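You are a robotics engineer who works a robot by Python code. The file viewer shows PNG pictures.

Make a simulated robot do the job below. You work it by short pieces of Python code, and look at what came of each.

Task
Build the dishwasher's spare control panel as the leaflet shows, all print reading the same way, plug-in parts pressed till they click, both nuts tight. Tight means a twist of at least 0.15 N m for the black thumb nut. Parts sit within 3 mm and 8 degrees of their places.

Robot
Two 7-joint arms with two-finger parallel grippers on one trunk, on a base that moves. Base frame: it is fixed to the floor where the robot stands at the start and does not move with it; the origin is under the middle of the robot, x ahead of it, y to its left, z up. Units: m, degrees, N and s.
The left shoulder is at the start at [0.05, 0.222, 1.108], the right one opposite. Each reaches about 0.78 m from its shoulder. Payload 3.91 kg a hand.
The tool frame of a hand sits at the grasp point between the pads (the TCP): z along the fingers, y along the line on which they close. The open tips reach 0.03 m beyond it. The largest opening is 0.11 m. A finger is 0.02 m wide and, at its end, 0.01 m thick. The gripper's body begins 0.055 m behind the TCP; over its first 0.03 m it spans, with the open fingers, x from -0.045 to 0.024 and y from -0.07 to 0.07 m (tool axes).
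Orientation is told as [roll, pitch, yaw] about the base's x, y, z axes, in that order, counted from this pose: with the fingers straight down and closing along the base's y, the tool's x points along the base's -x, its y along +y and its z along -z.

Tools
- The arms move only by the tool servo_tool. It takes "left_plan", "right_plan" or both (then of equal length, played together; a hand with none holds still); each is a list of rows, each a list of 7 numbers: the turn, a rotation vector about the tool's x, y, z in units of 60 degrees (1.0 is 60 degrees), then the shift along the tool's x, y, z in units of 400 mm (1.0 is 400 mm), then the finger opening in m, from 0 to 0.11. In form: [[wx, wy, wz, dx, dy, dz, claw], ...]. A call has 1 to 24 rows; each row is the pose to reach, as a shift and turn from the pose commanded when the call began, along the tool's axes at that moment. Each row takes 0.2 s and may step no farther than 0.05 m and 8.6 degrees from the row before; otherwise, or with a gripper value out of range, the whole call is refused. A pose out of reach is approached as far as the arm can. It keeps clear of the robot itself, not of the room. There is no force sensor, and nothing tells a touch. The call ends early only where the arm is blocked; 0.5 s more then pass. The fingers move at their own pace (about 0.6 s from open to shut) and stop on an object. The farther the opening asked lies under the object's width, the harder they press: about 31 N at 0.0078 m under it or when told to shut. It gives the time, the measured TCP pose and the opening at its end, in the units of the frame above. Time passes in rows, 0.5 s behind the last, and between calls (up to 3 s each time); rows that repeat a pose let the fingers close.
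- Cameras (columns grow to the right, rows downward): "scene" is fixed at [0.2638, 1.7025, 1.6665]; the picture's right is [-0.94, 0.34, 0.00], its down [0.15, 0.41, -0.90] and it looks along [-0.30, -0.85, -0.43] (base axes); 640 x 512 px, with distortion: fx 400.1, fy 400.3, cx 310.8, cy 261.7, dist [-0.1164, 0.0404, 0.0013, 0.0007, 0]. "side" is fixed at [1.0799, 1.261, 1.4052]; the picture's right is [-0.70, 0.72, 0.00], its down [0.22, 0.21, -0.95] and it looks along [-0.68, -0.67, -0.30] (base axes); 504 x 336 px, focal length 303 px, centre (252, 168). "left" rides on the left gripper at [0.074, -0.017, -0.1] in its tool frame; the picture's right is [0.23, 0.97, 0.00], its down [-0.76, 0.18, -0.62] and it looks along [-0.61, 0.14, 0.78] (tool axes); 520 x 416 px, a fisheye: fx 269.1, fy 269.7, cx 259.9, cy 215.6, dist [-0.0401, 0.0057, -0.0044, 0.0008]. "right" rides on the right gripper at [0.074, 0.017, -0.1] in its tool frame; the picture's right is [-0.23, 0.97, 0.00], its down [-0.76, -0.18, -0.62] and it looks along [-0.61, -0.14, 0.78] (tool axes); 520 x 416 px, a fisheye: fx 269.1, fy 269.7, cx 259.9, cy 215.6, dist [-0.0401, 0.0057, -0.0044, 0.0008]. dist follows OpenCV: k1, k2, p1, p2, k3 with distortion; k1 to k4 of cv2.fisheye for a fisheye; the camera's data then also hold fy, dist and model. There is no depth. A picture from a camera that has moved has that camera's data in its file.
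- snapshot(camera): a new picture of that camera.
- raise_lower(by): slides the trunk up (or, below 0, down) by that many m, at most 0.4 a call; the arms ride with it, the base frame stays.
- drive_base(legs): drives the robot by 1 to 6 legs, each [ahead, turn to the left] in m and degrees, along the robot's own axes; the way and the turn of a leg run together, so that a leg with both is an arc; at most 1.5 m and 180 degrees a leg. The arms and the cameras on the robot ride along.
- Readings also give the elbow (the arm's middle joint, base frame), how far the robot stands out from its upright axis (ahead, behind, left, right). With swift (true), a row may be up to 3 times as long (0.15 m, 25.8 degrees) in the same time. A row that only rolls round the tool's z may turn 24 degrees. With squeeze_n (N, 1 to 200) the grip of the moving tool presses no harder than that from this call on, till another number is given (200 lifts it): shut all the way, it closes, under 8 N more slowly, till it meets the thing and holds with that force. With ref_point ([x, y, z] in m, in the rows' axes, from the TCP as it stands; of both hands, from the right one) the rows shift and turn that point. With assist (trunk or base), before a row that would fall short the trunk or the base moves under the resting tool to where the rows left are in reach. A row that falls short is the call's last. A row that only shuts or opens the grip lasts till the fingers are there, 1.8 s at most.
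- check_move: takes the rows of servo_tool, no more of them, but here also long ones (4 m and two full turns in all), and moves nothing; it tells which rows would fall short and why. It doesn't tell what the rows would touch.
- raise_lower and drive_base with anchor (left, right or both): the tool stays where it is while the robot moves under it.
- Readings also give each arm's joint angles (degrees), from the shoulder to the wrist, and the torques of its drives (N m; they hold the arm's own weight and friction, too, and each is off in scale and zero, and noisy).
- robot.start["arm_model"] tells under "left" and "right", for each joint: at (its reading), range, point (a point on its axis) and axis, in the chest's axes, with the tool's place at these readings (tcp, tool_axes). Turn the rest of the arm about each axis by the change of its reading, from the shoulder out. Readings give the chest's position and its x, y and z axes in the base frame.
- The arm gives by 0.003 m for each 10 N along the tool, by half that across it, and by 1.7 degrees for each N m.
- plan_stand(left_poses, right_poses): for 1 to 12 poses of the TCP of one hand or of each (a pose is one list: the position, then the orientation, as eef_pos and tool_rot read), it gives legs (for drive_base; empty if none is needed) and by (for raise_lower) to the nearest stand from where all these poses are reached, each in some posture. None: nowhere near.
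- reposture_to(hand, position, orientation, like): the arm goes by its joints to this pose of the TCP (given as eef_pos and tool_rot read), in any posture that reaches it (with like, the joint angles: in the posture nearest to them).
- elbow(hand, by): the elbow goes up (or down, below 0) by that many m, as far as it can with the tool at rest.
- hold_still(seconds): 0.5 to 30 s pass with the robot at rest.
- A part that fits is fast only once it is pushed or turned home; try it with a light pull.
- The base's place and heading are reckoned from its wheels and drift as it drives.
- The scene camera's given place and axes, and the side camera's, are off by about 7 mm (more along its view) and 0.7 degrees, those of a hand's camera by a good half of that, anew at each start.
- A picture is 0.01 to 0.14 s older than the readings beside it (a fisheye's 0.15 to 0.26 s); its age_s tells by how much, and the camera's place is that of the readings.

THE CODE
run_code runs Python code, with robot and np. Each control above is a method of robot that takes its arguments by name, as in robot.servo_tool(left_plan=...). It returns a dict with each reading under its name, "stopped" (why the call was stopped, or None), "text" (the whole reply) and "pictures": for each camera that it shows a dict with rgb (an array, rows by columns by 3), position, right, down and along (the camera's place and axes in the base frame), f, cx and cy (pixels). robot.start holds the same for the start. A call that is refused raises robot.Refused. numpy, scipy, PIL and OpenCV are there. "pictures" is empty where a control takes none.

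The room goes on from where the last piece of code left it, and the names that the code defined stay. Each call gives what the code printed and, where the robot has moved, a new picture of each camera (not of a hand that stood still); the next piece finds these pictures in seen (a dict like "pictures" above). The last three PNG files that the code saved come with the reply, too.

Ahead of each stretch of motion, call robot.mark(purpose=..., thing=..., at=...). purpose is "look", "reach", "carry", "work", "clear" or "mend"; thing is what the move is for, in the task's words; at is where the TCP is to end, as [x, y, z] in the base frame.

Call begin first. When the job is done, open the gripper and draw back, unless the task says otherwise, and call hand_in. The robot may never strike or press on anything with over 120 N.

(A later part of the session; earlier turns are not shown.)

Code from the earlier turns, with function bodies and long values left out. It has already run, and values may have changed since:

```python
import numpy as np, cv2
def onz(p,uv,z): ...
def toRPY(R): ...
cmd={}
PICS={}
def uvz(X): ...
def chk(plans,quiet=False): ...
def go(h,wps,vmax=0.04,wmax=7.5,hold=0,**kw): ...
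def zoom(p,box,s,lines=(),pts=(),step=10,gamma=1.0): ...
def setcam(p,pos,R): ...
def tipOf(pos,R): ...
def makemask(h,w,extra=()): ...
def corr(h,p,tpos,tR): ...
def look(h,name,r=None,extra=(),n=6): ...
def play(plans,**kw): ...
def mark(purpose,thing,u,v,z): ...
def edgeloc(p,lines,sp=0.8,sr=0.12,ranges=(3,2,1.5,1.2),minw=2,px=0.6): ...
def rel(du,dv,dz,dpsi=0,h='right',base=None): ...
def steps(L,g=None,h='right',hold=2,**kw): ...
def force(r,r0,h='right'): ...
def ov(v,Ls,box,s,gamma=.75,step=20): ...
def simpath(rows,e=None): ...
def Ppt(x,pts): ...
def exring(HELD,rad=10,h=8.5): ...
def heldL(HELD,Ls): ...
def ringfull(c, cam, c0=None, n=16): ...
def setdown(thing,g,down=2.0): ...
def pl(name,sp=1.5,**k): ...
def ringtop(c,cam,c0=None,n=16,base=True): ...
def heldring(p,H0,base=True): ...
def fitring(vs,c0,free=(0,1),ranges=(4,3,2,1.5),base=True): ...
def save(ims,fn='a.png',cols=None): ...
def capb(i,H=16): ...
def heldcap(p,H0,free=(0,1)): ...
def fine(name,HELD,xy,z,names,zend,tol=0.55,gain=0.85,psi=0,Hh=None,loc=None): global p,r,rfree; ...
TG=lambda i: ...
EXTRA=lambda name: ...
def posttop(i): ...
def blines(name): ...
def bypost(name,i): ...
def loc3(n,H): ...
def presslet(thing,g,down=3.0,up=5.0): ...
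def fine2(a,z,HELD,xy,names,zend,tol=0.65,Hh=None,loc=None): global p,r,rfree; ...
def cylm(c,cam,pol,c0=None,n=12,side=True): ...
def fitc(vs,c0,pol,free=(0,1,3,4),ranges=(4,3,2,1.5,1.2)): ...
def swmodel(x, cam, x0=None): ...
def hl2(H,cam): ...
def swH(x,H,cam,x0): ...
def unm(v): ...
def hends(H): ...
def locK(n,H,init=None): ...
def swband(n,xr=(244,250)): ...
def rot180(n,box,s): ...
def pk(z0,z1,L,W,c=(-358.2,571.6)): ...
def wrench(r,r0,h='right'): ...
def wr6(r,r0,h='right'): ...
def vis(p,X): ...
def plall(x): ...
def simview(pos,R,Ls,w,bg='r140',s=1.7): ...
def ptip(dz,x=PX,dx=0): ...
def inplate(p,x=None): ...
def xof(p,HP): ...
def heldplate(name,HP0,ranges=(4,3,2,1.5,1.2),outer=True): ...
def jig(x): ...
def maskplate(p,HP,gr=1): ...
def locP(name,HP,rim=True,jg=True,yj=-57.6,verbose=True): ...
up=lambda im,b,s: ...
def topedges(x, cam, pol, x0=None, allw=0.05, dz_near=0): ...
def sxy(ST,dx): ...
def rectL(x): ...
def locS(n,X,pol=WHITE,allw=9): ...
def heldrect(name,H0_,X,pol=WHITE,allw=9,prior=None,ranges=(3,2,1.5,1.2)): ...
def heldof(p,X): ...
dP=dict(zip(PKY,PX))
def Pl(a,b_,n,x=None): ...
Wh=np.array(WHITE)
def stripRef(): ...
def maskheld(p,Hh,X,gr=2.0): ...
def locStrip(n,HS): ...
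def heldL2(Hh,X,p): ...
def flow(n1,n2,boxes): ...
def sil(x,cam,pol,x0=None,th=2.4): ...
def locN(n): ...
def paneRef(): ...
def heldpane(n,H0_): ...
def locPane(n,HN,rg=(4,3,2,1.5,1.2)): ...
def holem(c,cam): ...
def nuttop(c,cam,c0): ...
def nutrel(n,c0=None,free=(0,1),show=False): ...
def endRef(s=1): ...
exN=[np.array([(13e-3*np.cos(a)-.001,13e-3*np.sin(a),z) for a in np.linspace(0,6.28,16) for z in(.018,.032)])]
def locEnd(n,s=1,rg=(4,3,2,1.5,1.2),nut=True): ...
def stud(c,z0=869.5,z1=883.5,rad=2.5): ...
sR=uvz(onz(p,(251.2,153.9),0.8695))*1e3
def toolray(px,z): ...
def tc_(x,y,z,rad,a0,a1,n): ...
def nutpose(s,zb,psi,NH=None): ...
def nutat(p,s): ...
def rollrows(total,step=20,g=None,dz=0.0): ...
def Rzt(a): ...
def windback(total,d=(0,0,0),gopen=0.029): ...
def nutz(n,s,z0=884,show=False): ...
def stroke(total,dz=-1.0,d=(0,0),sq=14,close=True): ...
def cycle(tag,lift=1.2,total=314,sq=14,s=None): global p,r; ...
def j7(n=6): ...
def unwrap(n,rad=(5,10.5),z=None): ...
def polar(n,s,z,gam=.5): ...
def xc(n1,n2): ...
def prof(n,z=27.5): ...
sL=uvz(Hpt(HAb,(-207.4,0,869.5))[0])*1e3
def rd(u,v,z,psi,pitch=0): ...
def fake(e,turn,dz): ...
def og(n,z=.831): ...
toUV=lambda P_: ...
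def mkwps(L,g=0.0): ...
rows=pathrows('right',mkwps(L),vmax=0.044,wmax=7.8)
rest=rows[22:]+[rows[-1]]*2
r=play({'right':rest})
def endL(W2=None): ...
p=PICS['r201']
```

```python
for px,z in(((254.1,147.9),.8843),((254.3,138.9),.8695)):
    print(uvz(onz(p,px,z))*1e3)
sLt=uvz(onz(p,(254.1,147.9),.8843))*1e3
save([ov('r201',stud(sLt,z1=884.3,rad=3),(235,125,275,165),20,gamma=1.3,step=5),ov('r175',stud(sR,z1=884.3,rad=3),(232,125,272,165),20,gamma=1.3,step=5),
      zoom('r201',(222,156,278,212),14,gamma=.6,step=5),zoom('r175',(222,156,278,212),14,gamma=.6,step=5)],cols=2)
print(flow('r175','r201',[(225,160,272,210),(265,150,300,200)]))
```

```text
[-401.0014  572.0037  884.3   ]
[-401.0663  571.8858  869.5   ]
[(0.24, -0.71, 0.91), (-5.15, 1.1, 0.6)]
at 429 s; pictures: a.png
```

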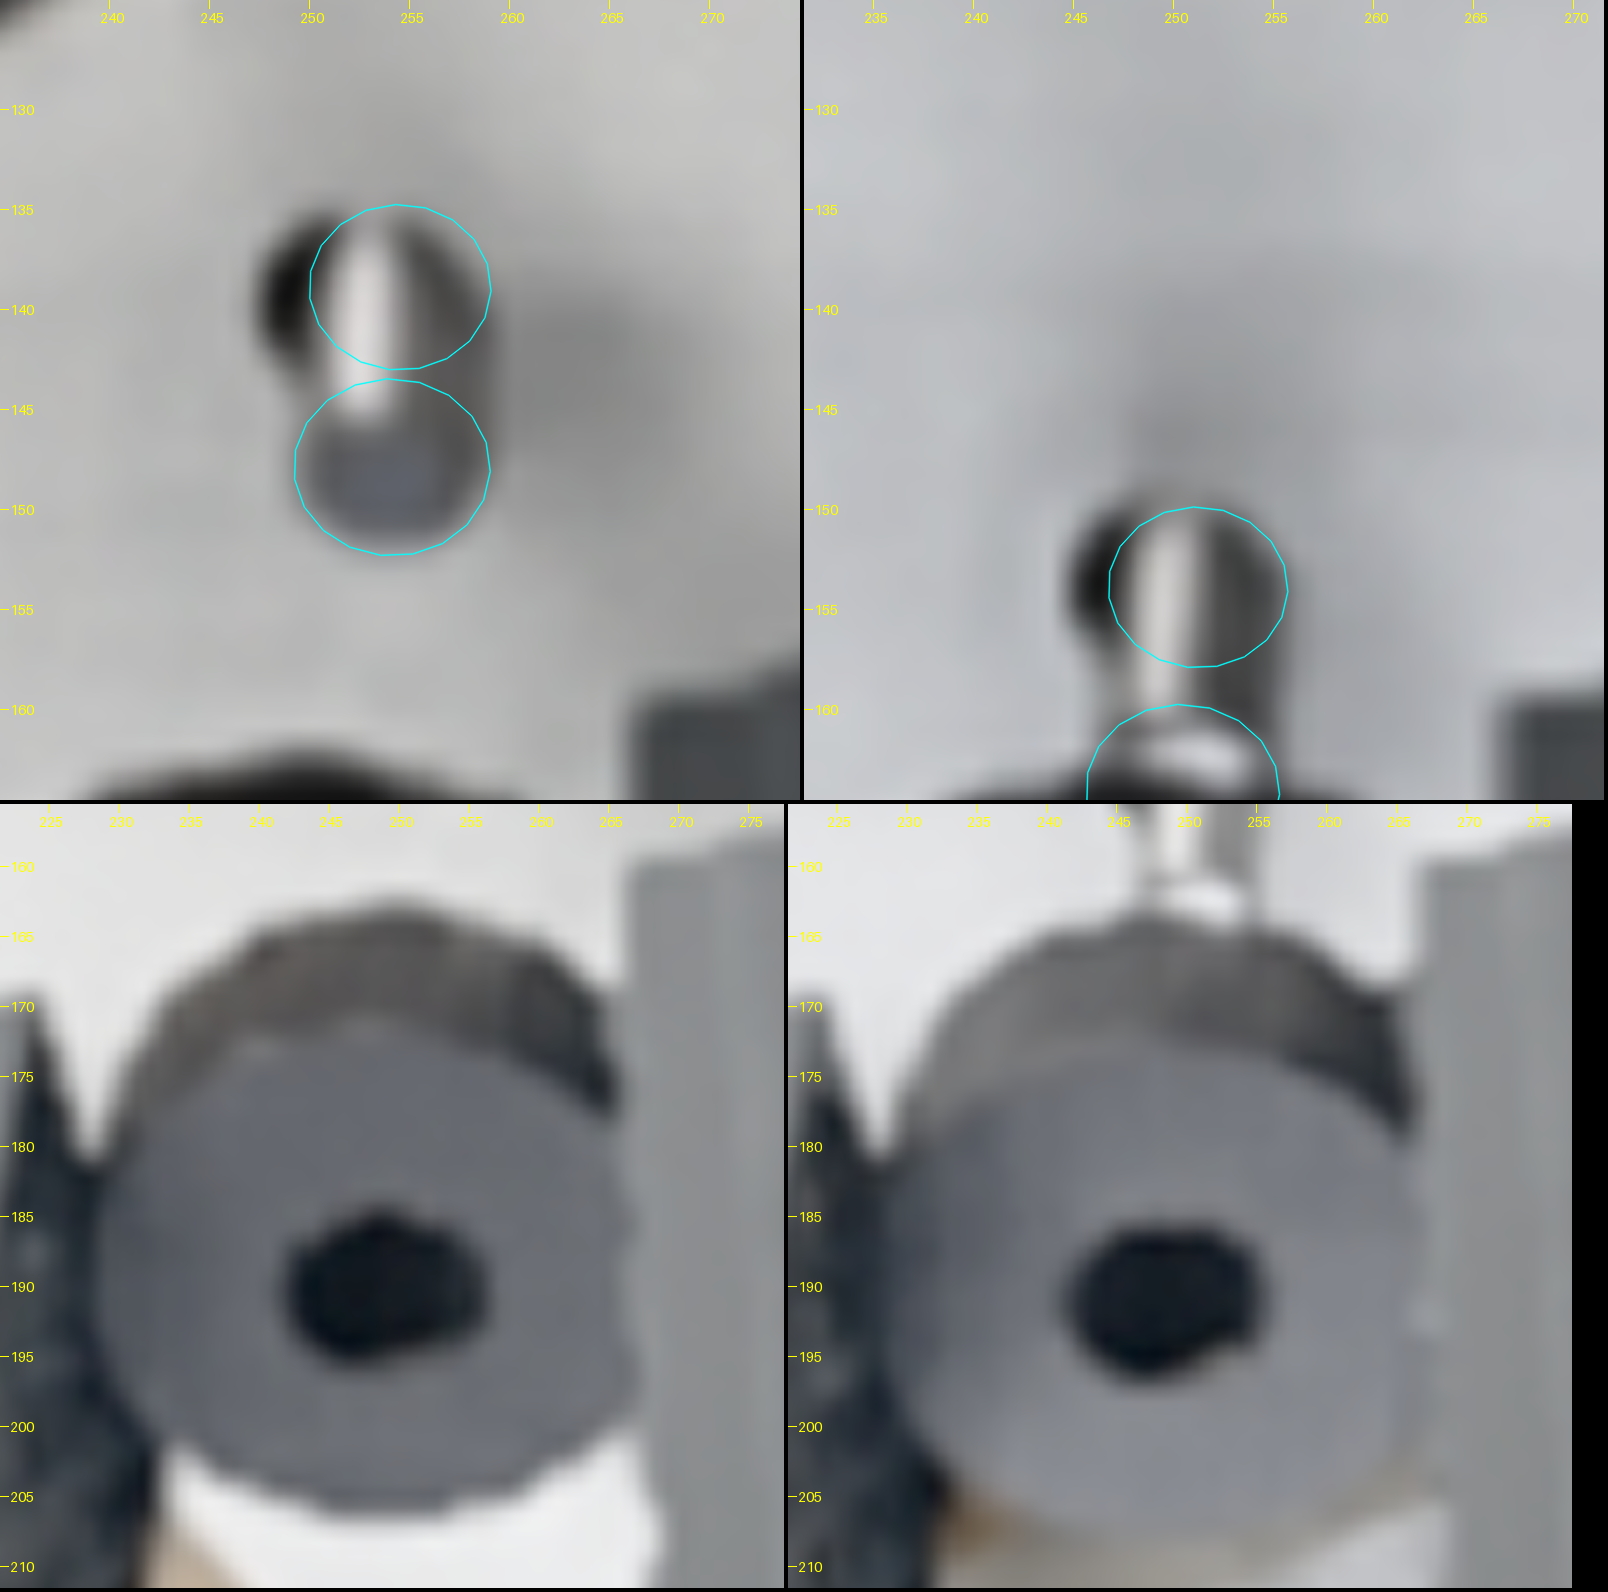

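```python
sLs=np.array([-400.9,571.8,869.5]); NH=np.array([0.4,-0.2,29.8])
nutat(p,sLs)
tp,tR=nutpose(sLs,888.8,252)
c=corr('right',p,tp,tR); print(tipOf(*c),tipOf(tp,tR))
r=go('right',[(*c,0.0)],vmax=0.012,hold=2)
def locL(n,prev,rg=(5,3,2,1.5,1.2),nut=True):
    p=PICS[n]; p['mask']=makemask('right',p['w'],exN if nut else ())
    q=PICS[prev]; setcam(p,p['read'][0]+q['pose'][0]-q['read'][0],p['read'][1])
    edgeloc(p,endL(),sp=4,minw=3,ranges=rg)
p=look('right','r202',r); locL('r202','r201'); nutat(p,sLs); rfree=r
save([ov('r202',endL()+stud(sLs,z1=884.3,rad=3),(150,50,420,300),5)])
```

```text
nut vs stud [  3.74  -4.7  910.92] tilt u,v [0.35 0.1 ]
[-405.8556  575.2994  888.8842] [-400.4578  571.8666  890.5786]
right t 430.5 err uvz [0.4 0.  2. ] w 0.0203 q [87.0, 8.9, -84.3, 49.1, 84.4, -92.2, -160.1] tq [16.69, 0.22, 4.02, 0.24, -0.04, 0.06, 0.02]
r202 read tip [-404.96  575.62  890.62] [  -0.     -0.22 -108.27] cmd tip [-405.86  575.3   888.88] w 0.0203
fit [-3.18 -2.65  0.43  0.02  0.01  0.21] n 101 / 140 rms 0.14
  tip [-401.4   573.53  891.04] [  -0.02   -0.21 -108.06]
  nut vs stud [ -0.93   1.66 889.26] tilt u,v [-0.19  0.09]
at 431 s; pictures: scene, right, side, a.png
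```

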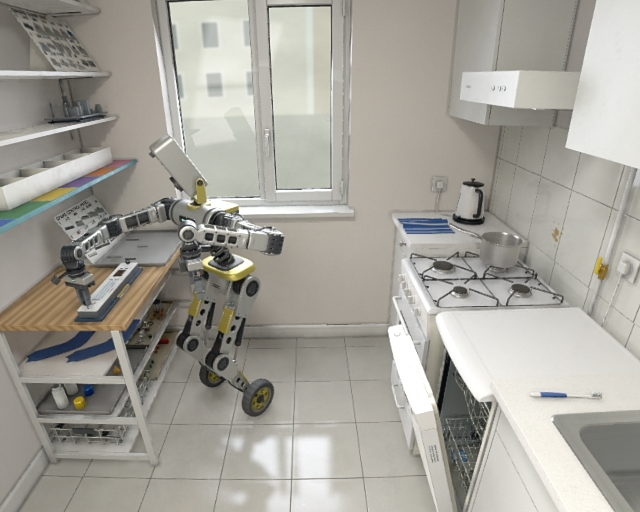

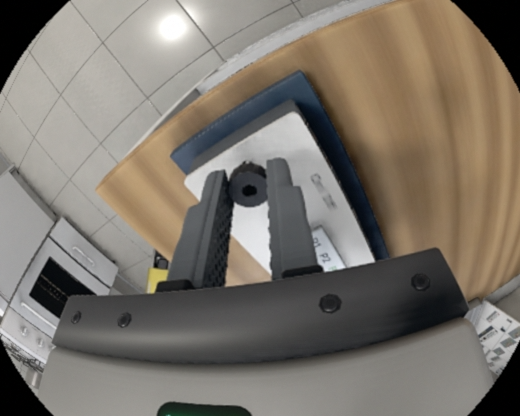

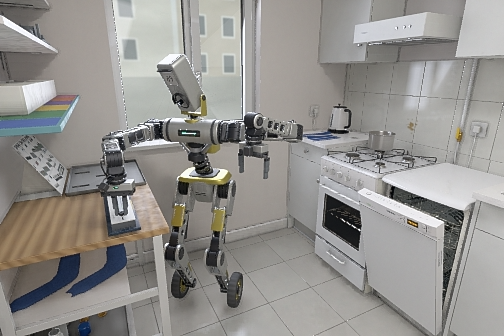

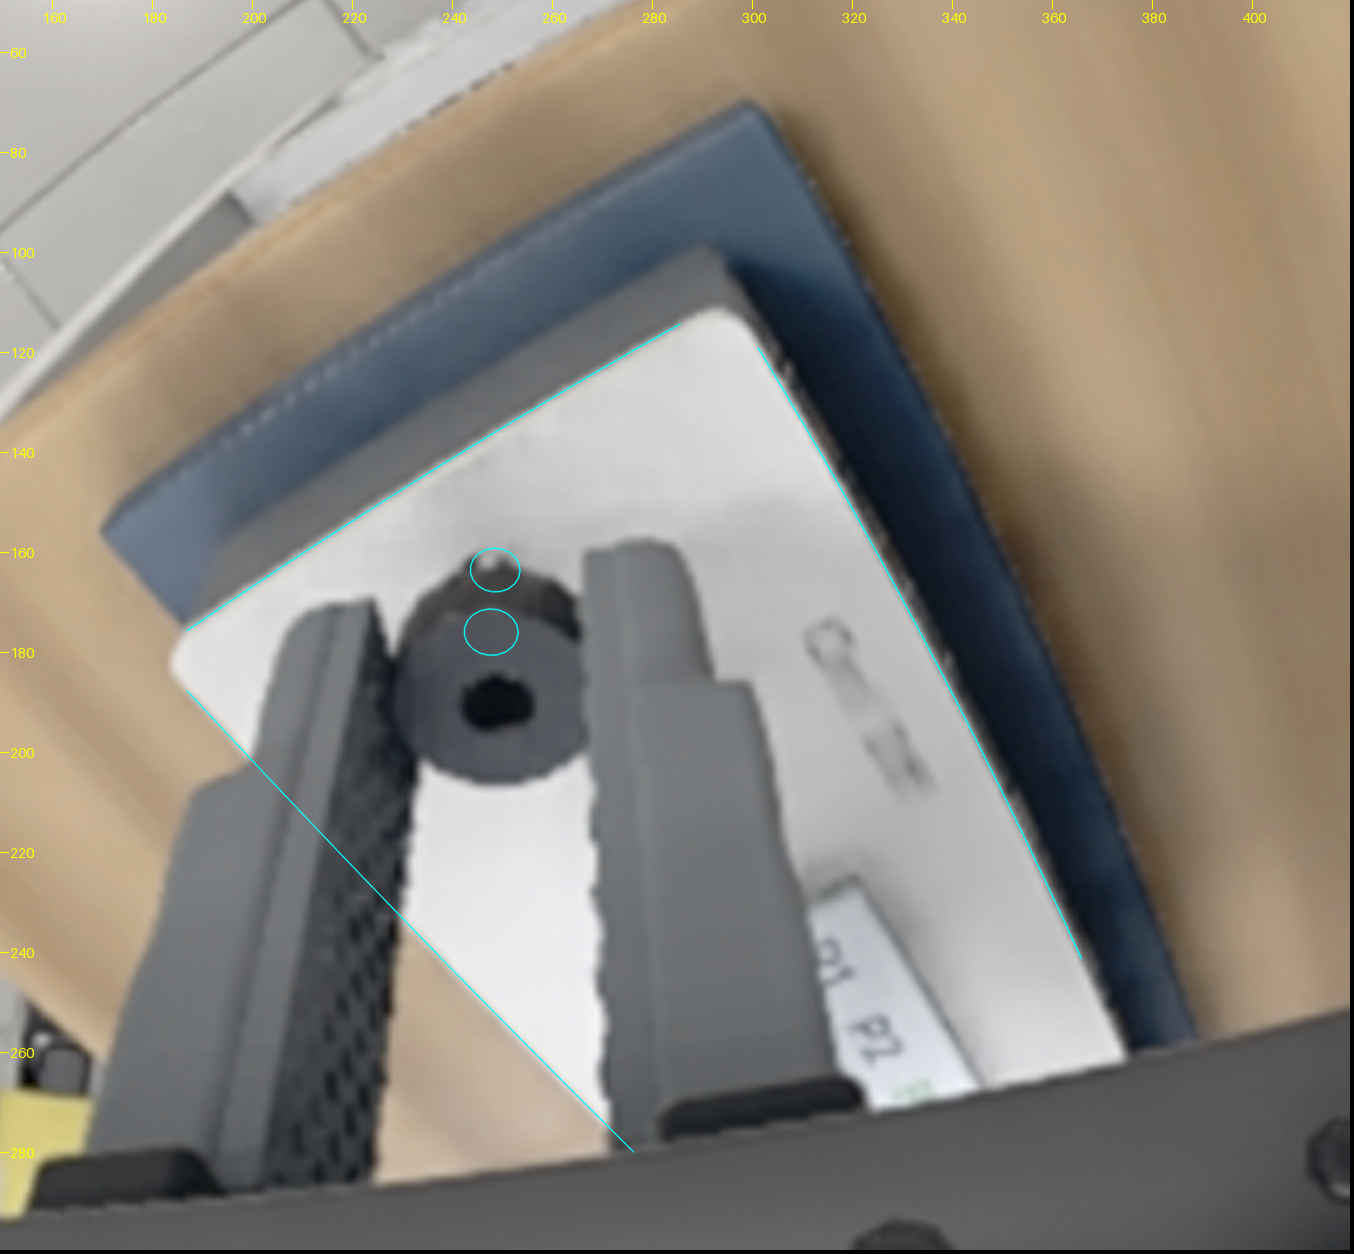

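```python
r=steps([(0.9,-1.6,-1.2)],hold=2)
p=look('right','r203',r); locL('r203','r202'); nutat(p,sLs); rfree=r
```

```text
right t 431.2 err uvz [ 0.8 -0.2  0.6] w 0.0203 q [86.7, 9.2, -84.4, 50.0, 84.3, -92.1, -159.5] tq [16.98, -0.51, 4.03, -0.4, -0.02, 0.02, -0.05]
r203 read tip [-404.44  574.11  888.41] [  -0.03   -0.2  -108.24] cmd tip [-404.96  573.7   887.68] w 0.0203
fit [-4.04 -3.16  0.33  0.02  0.01  0.21] n 101 / 140 rms 0.14
  tip [-400.1   571.39  888.74] [  -0.05   -0.2  -108.03]
  nut vs stud [  0.37  -0.48 886.96] tilt u,v [-0.17  0.11]
at 431 s; pictures: scene, side
```

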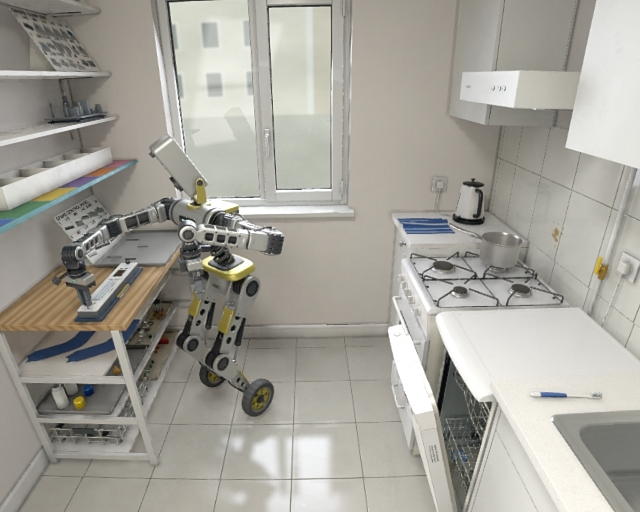

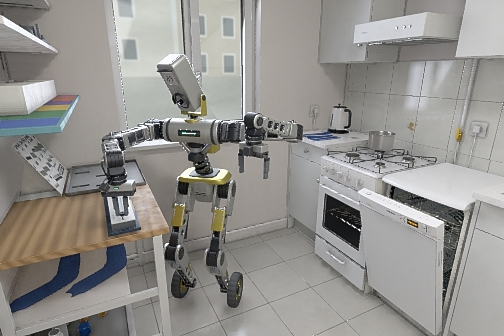

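```python
r=steps([(-0.1,0.1,-1.5),(-0.2,0.2,-3.5),(-0.2,0.2,-5)],hold=2)
p=look('right','r204',r); locL('r204','r203'); nutat(p,sLs); print(force(r,rfree),flow('r203','r204',[(232,172,266,206)]))
save([ov('r204',endL()+stud(sLs,z1=884.3,rad=3),(190,110,330,240),7)])
```

```text
right t 432.3 err uvz [ 1.2 -0.7  1. ] w 0.0203 q [86.2, 9.0, -84.5, 49.7, 84.0, -91.6, -159.7] tq [17.37, 0.1, 3.88, 0.16, -0.07, 0.09, 0.01]
r204 read tip [-404.32  573.37  883.28] [  -0.04   -0.22 -108.25] cmd tip [-405.16  573.9   882.68] w 0.0203
fit [-3.15 -3.07  0.1   0.01  0.02  0.21] n 99 / 140 rms 0.14
  tip [-400.36  571.44  883.38] [  -0.06   -0.22 -108.04]
  nut vs stud [  0.11  -0.43 881.6 ] tilt u,v [-0.19  0.12]
[-0.1  0.4  0.5] [(0.0, -0.02, 1.0)]
at 432 s; pictures: scene, right, side, a.png
```

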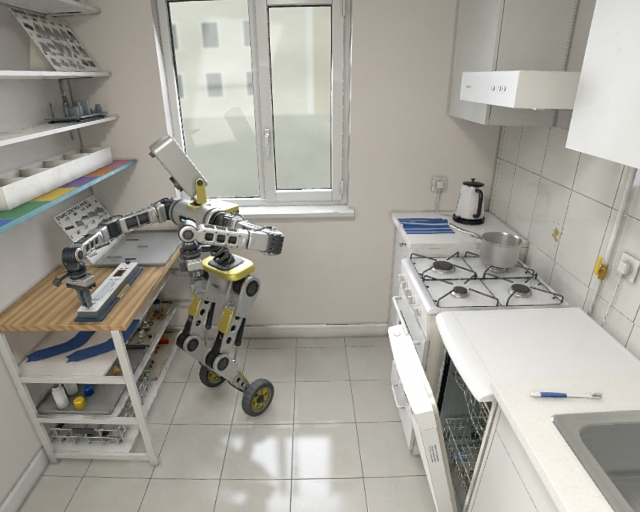

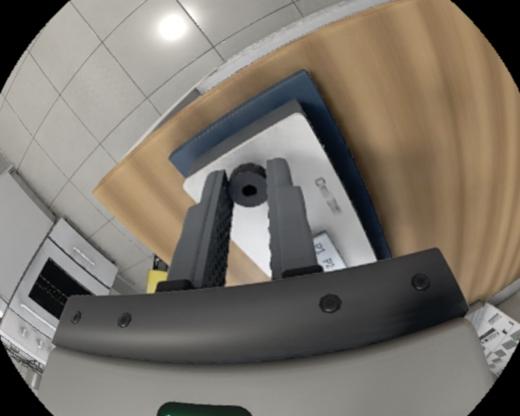

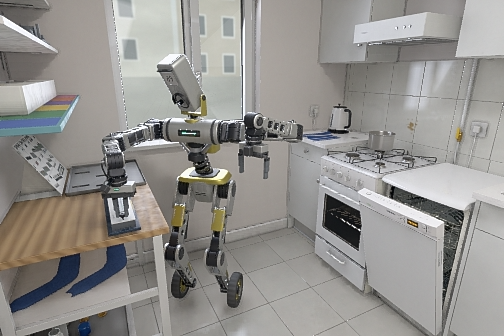

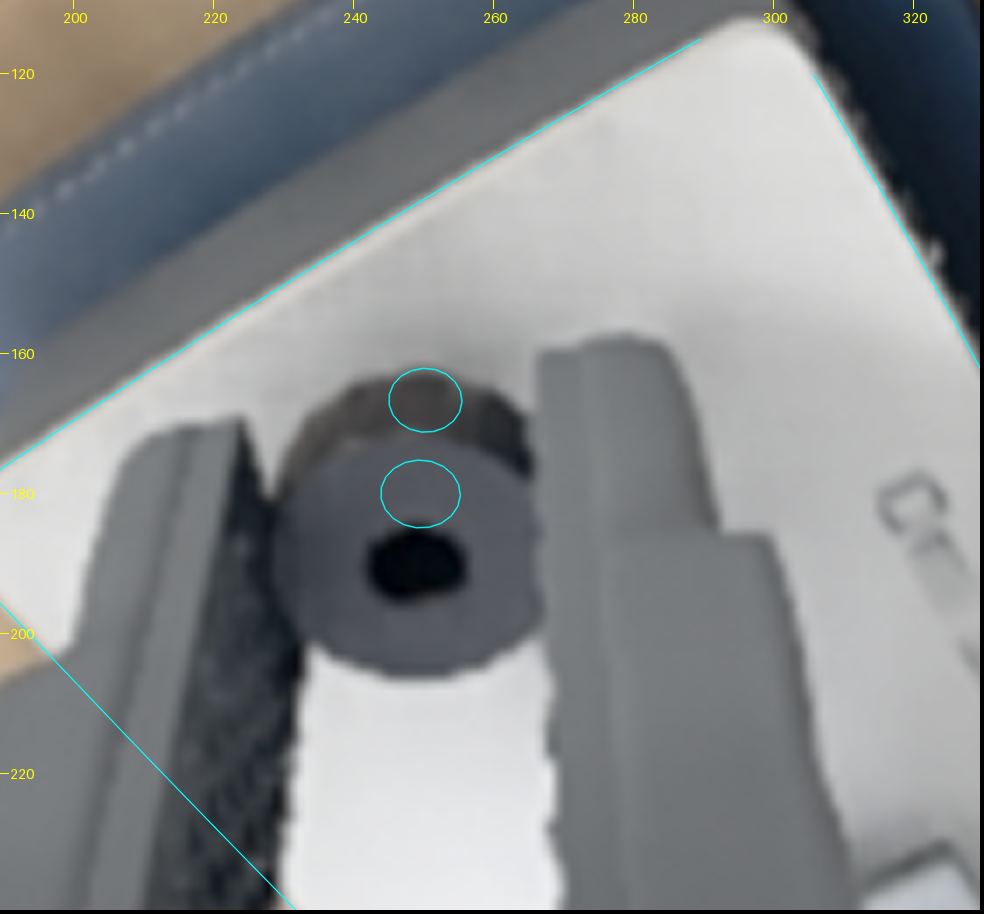

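```python
rfree=r
r=steps([(0,0.1,-2.5),(0,0.2,-5),(0,0.2,-6.8),(0,0.2,-7.8)],hold=2)
p=look('right','r205',r); locL('r205','r204'); nutat(p,sLs); print(force(r,rfree),flow('r204','r205',[(232,172,266,206)]))
save([zoom('r205',(205,140,295,225),8,gamma=.6),zoom('r180',(205,140,295,225),8,gamma=.6)])
```

```text
right t 433.6 err uvz [ 1.7 -0.3  0.7] w 0.0203 q [85.5, 8.8, -84.5, 49.1, 83.8, -91.2, -160.1] tq [15.96, -0.41, 3.56, -0.81, -0.5, 0.81, -0.03]
r205 read tip [-403.29  574.22  875.42] [  -0.13   -0.45 -108.18] cmd tip [-405.16  574.1   874.88] w 0.0203
fit [-3.66 -2.44  1.29  0.01  0.01  0.2 ] n 97 / 140 rms 0.13
  tip [-399.75  571.6   876.71] [  -0.15   -0.45 -107.99]
  nut vs stud [  0.72  -0.28 874.93] tilt u,v [-0.38  0.29]
[-4.2  1.7 -4.2] [(-5.3, 3.71, 0.35)]
at 434 s; pictures: scene, right, side, a.png
```

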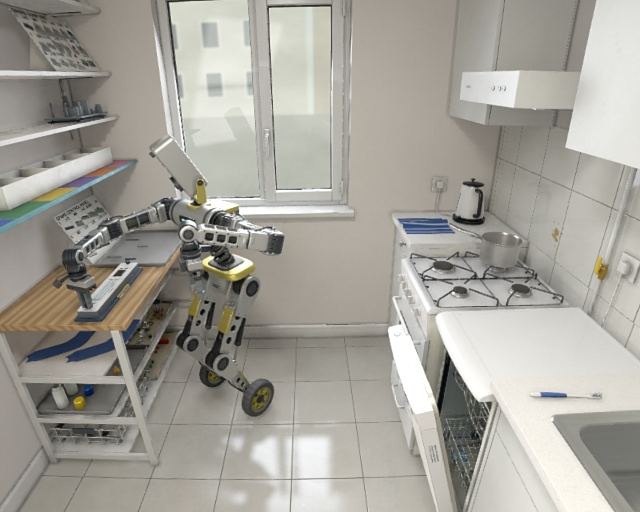

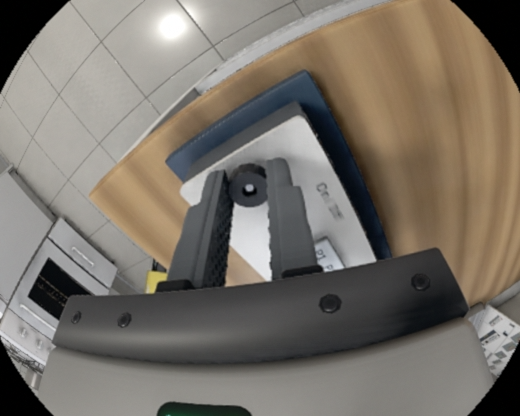

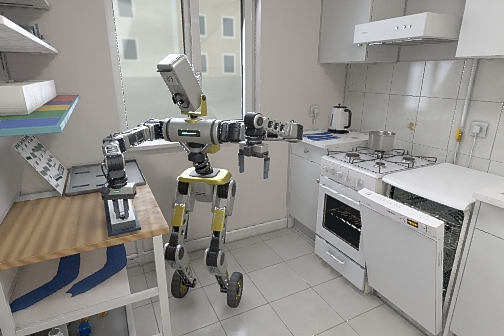

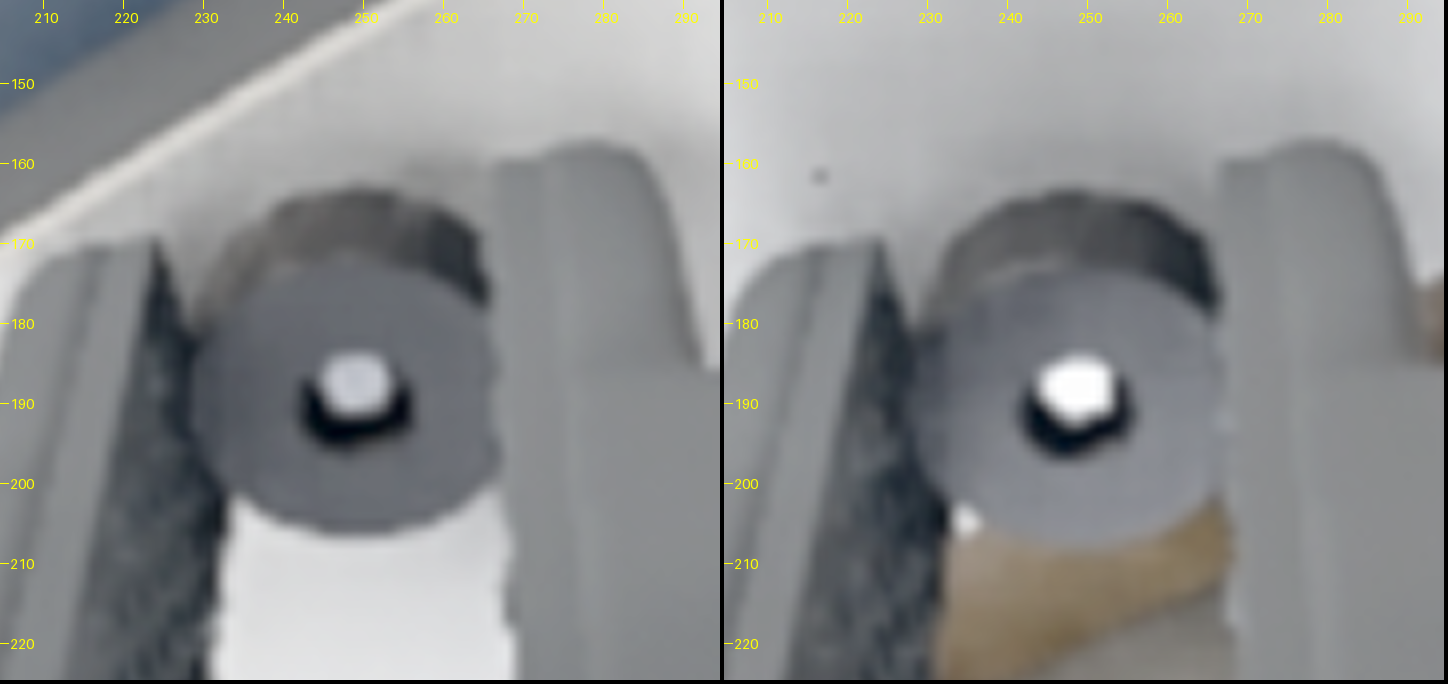

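```python
mark('work','black thumb nut',-400.9,571.8,874)
pos0,R0=cmd['right']; pos1,_=rel(0.6,-0.2,-0.2); e=np.array([0.0009,0,0])
angs=[8]+list(np.linspace(8,324,15)[1:])
rows=[(pos1+R0@e-R0@Rzt(a)@e,R0@Rzt(a),0.0) for a in angs]
print([(q.round(0)) for q,_,_,_ in simpath(rows)][::7])
try:
    r=play({'right':rows+[rows[-1]]},squeeze_n=14)
    p=look('right','r206',r); print(force(r,rfree))
except robot.Refused as ex:
    print('refused',ex)
```

```text
[array([  85.,    9.,  -84.,   49.,   83.,  -91., -152.]), array([ 83.,   8., -80.,  48.,  79., -93.,   5.]), array([ 80.,   8., -72.,  49.,  72., -96., 163.])]
right t 437.2 err uvz [ 0.5 -0.3  0.6] w 0.0207 q [81.6, 8.5, -75.6, 50.0, 75.2, -94.8, 163.5] tq [17.4, -0.76, 3.84, 0.91, -0.16, 0.13, 0.08]
r206 read tip [-404.18  574.03  875.65] [ -0.15  -0.13 -72.  ] cmd tip [-404.56  574.46  874.69] w 0.0207
[-0.5 -0.6  0.1]
at 437 s; pictures: scene, right, side
```

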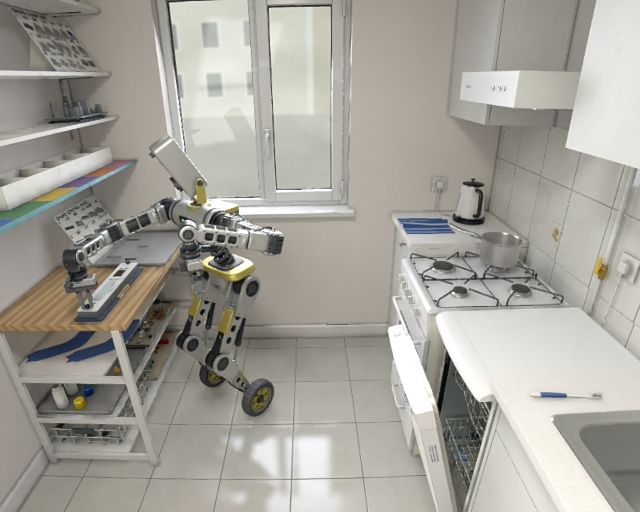

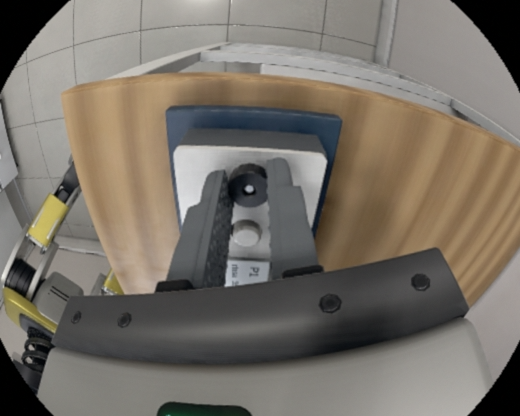

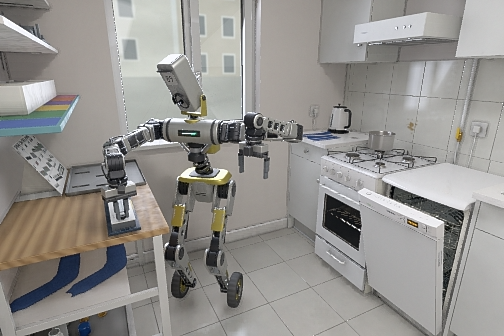

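```python
locL('r206','r205'); nutat(p,sLs)
save([ov('r206',endL(),(150,110,350,280),5),zoom('r205',(225,160,275,210),9,gamma=.6),zoom('r206',(225,160,275,210),9,gamma=.6)],cols=3)
```

```text
fit [-3.92 -3.75  0.06  0.01  0.04  0.13] n 63 / 140 rms 0.24
  tip [-399.31  571.61  875.7 ] [ -0.19  -0.12 -71.88]
  nut vs stud [  1.28  -0.51 873.93] tilt u,v [-0.17  0.15]
at 437 s; pictures: a.png
```

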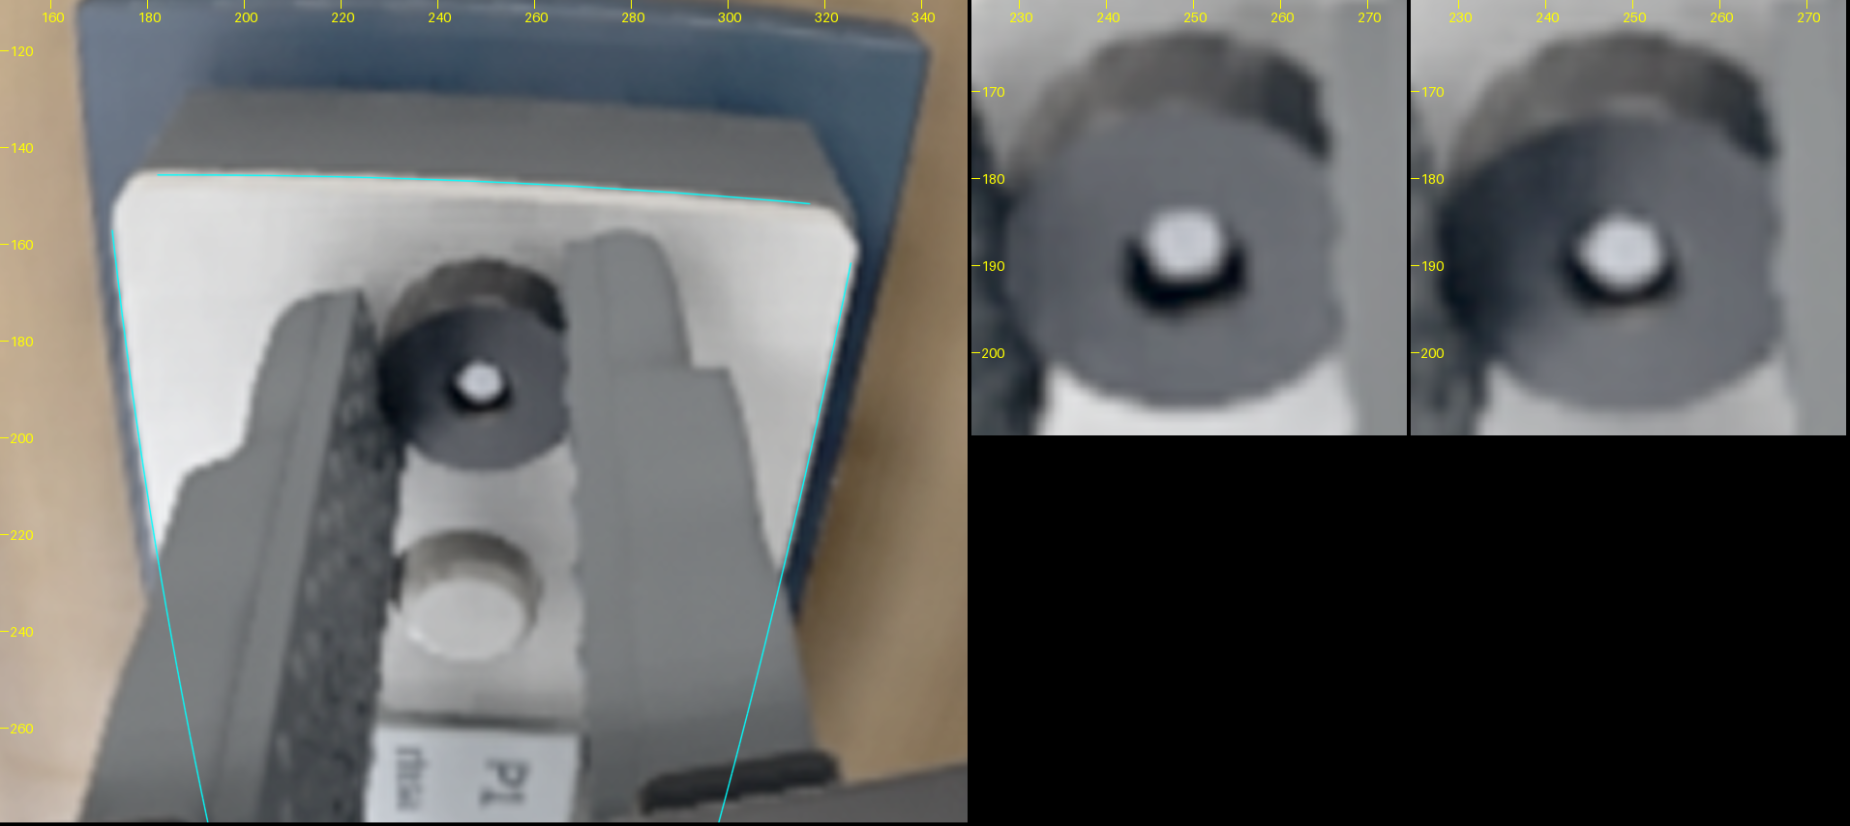

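```python
axis=tipOf(pos1+R0@e,R0); now=tipOf(*cmd['right']); d=axis-now; print(axis,d)
rows=windback(324,(d[0],d[1],-0.8)); r=play({'right':rows})
rows=stroke(322,dz=-1.0); r=play({'right':rows+[rows[-1]]},squeeze_n=14)
p=look('right','r207',r); print(force(r,rfree)); locL('r207','r206')
save([ov('r207',endL(),(150,110,350,280),5),zoom('r206',(225,160,275,210),9,gamma=.6),zoom('r207',(225,160,275,210),9,gamma=.6)],cols=3)
```

```text
[-405.4115  574.1776  874.6795] [-0.856  -0.278  -0.0057]
right t 441.1 err uvz [-0.  -2.1 -0.9] w 0.0287 q [86.4, 8.7, -86.6, 49.3, 85.4, -90.3, -160.0] tq [17.22, -0.45, 3.78, -0.66, -0.17, -0.04, -0.01]
right t 445.6 err uvz [ 0.2 -0.8 -1.8] w 0.0212 q [81.5, 8.0, -75.5, 49.2, 74.9, -94.9, 161.6] tq [18.1, -1.85, 4.16, 0.93, 0.01, 0.75, 0.07]
r207 read tip [-404.62  573.33  872.44] [ -0.15  -0.37 -70.38] cmd tip [-405.41  574.18  872.89] w 0.0212
[-3.7 -1.2  0.4]
fit [-3.46 -3.68  0.67  0.01  0.03  0.1 ] n 60 / 140 rms 0.22
  tip [-399.98  571.32  873.11] [ -0.19  -0.36 -70.28]
at 446 s; pictures: scene, side, a.png
```

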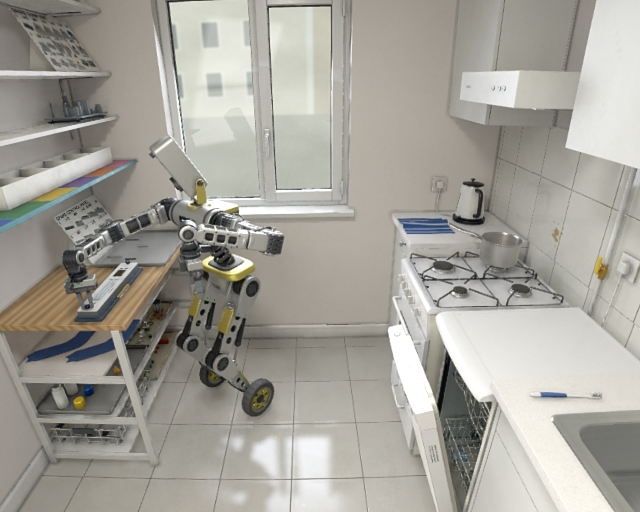

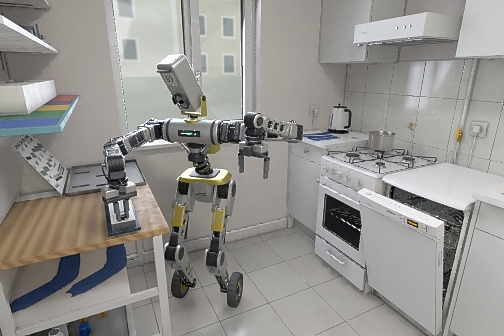

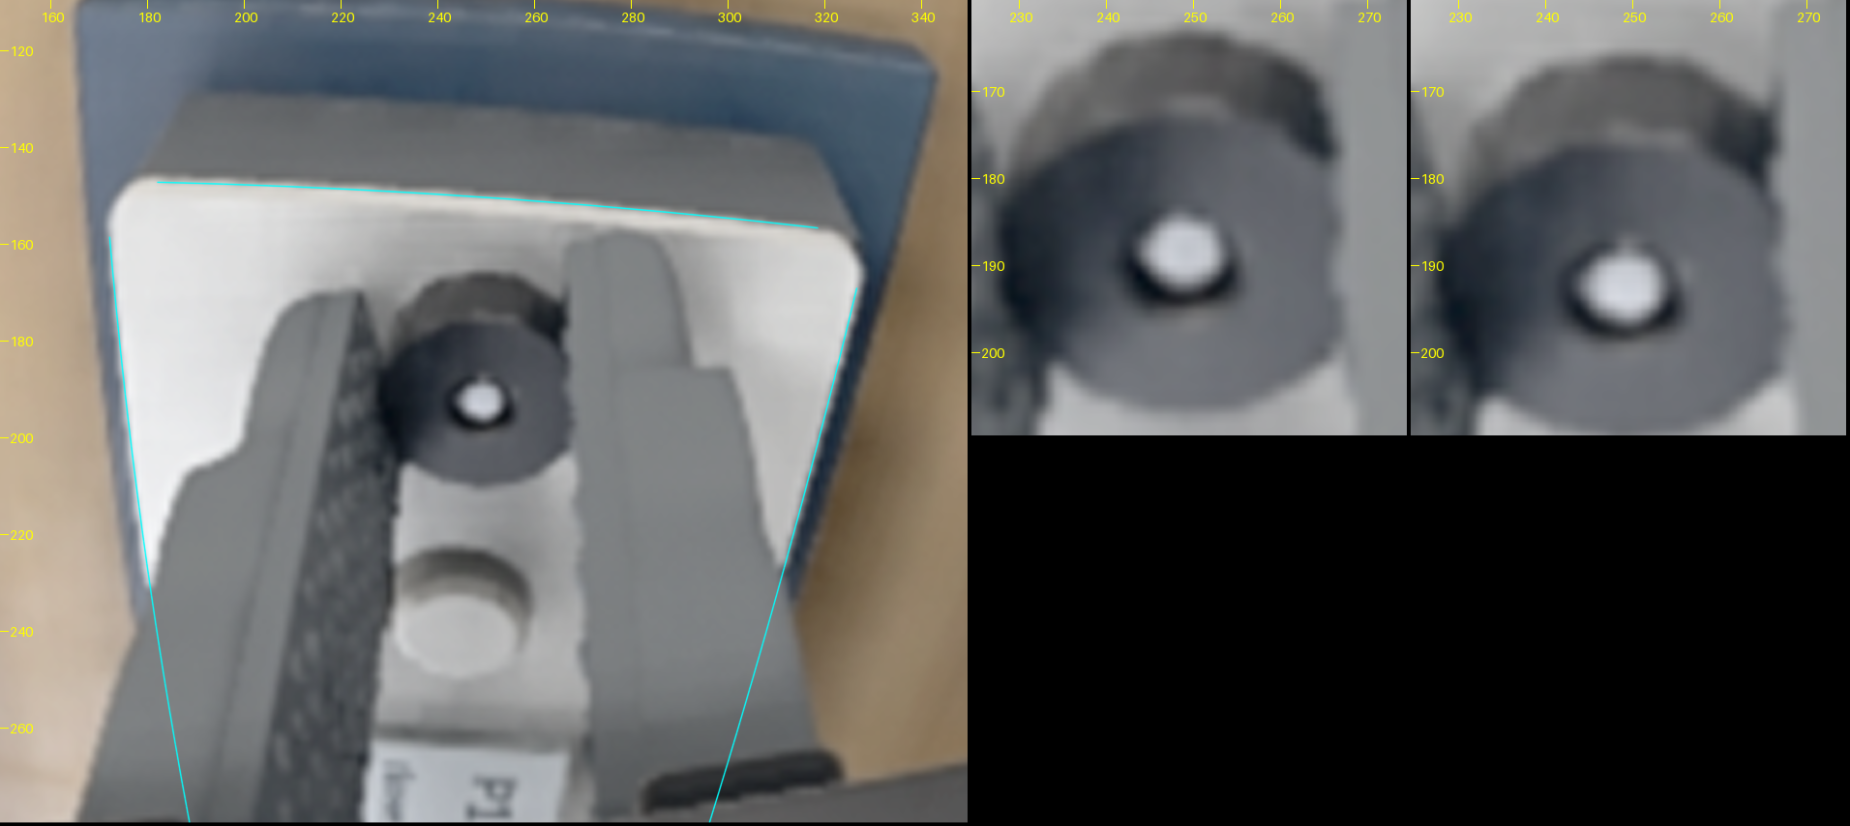

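```python
rows=windback(322,(0.6,0.3,1.3)); r=play({'right':rows})
rows=stroke(322,dz=-1.0); r=play({'right':rows+[rows[-1]]},squeeze_n=14)
p=look('right','r208',r); print(force(r,rfree)); locL('r208','r207')
B_=(225,160,275,215)
save([zoom(k,B_,8,gamma=.6) for k in('r205','r206','r207','r208')]+[zoom(k,B_,8,gamma=.6) for k in('r182','r184','r185','r186')],cols=4)
```

```text
right t 449.5 err uvz [ 0.3 -0.3  0.2] w 0.0291 q [85.8, 9.0, -85.2, 49.5, 84.1, -90.8, -160.2] tq [16.56, -0.66, 4.31, -0.18, 0.05, -0.06, -0.01]
right t 453.9 err uvz [ 0.8 -0.8 -0.5] w 0.0212 q [80.3, 8.1, -73.7, 49.6, 73.0, -95.2, 161.0] tq [16.61, 0.11, 3.21, 0.22, -0.39, 0.11, -0.04]
r208 read tip [-403.37  573.69  873.58] [ -0.12  -0.24 -69.96] cmd tip [-404.81  574.48  873.19] w 0.0212
[-0.4  0.8 -1.8]
fit [-3.34 -2.83 -0.06  0.01  0.02  0.07] n 61 / 140 rms 0.16
  tip [-399.57  571.5   873.52] [ -0.15  -0.23 -69.89]
at 454 s; pictures: scene, side, a.png
```

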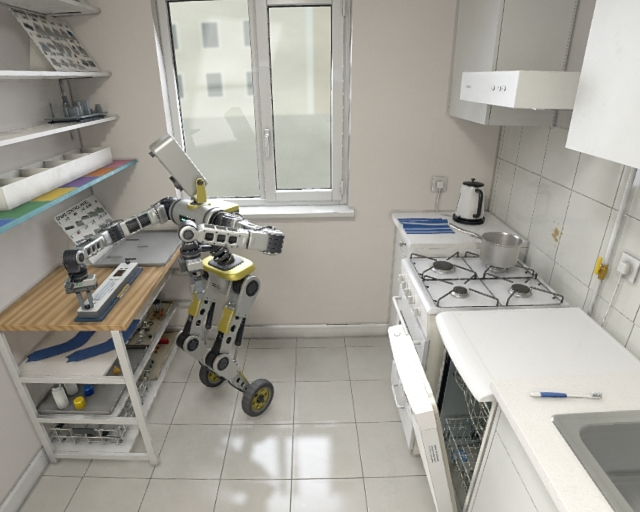

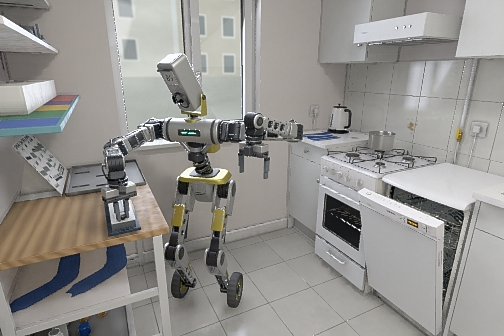

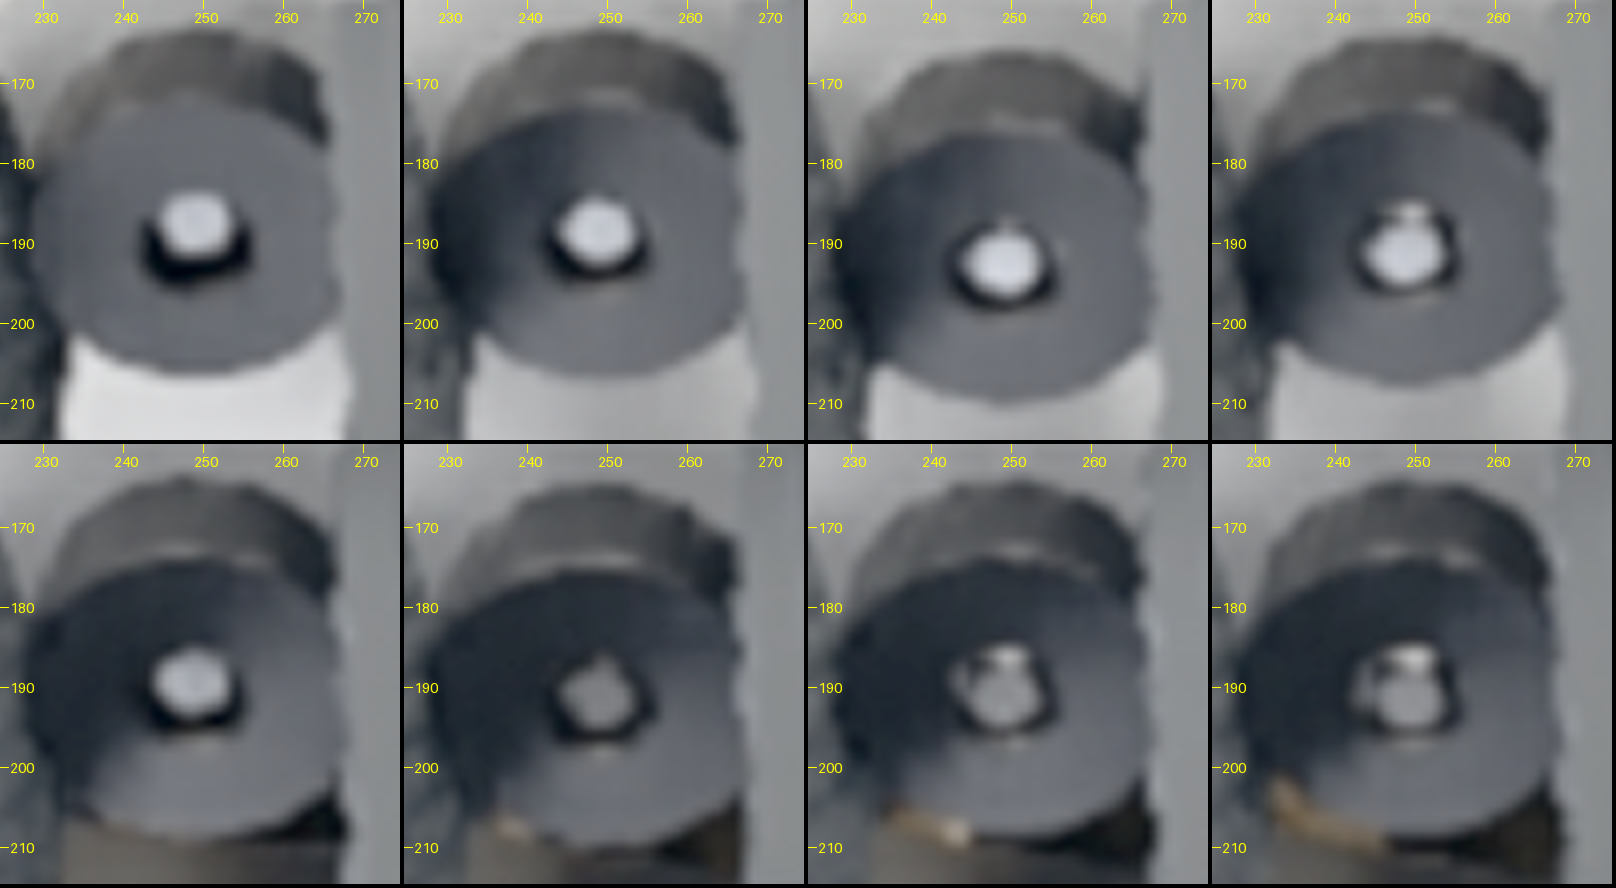

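```python
rows=windback(322,(0,0,0.6)); r=play({'right':rows})
rows=stroke(280,dz=-0.7); r=play({'right':rows},squeeze_n=200)
p=look('right','r209',r); print(force(r,rfree)); 
save([zoom('r209',(150,110,350,280),4)]+[zoom(k,B_,10,gamma=.6) for k in('r208','r209')])
```

```text
right t 457.8 err uvz [ 0.2 -0.5 -0.6] w 0.0295 q [84.9, 8.9, -84.4, 49.7, 82.8, -90.7, -160.0] tq [16.79, -0.61, 4.03, 0.35, -0.09, 0.03, -0.01]
right t 461.5 err uvz [ 1.5 -0.1 -0.2] w 0.0208 q [82.0, 8.3, -77.0, 49.3, 76.2, -94.4, 119.1] tq [17.3, -0.95, 4.34, 0.34, -0.04, 0.59, 0.34]
r209 read tip [-403.1   574.29  873.08] [ -0.55  -0.41 -27.9 ] cmd tip [-404.81  574.48  873.09] w 0.0208
[-2.8 -0.5 -0.7]
at 461 s; pictures: scene, right, side, a.png
```

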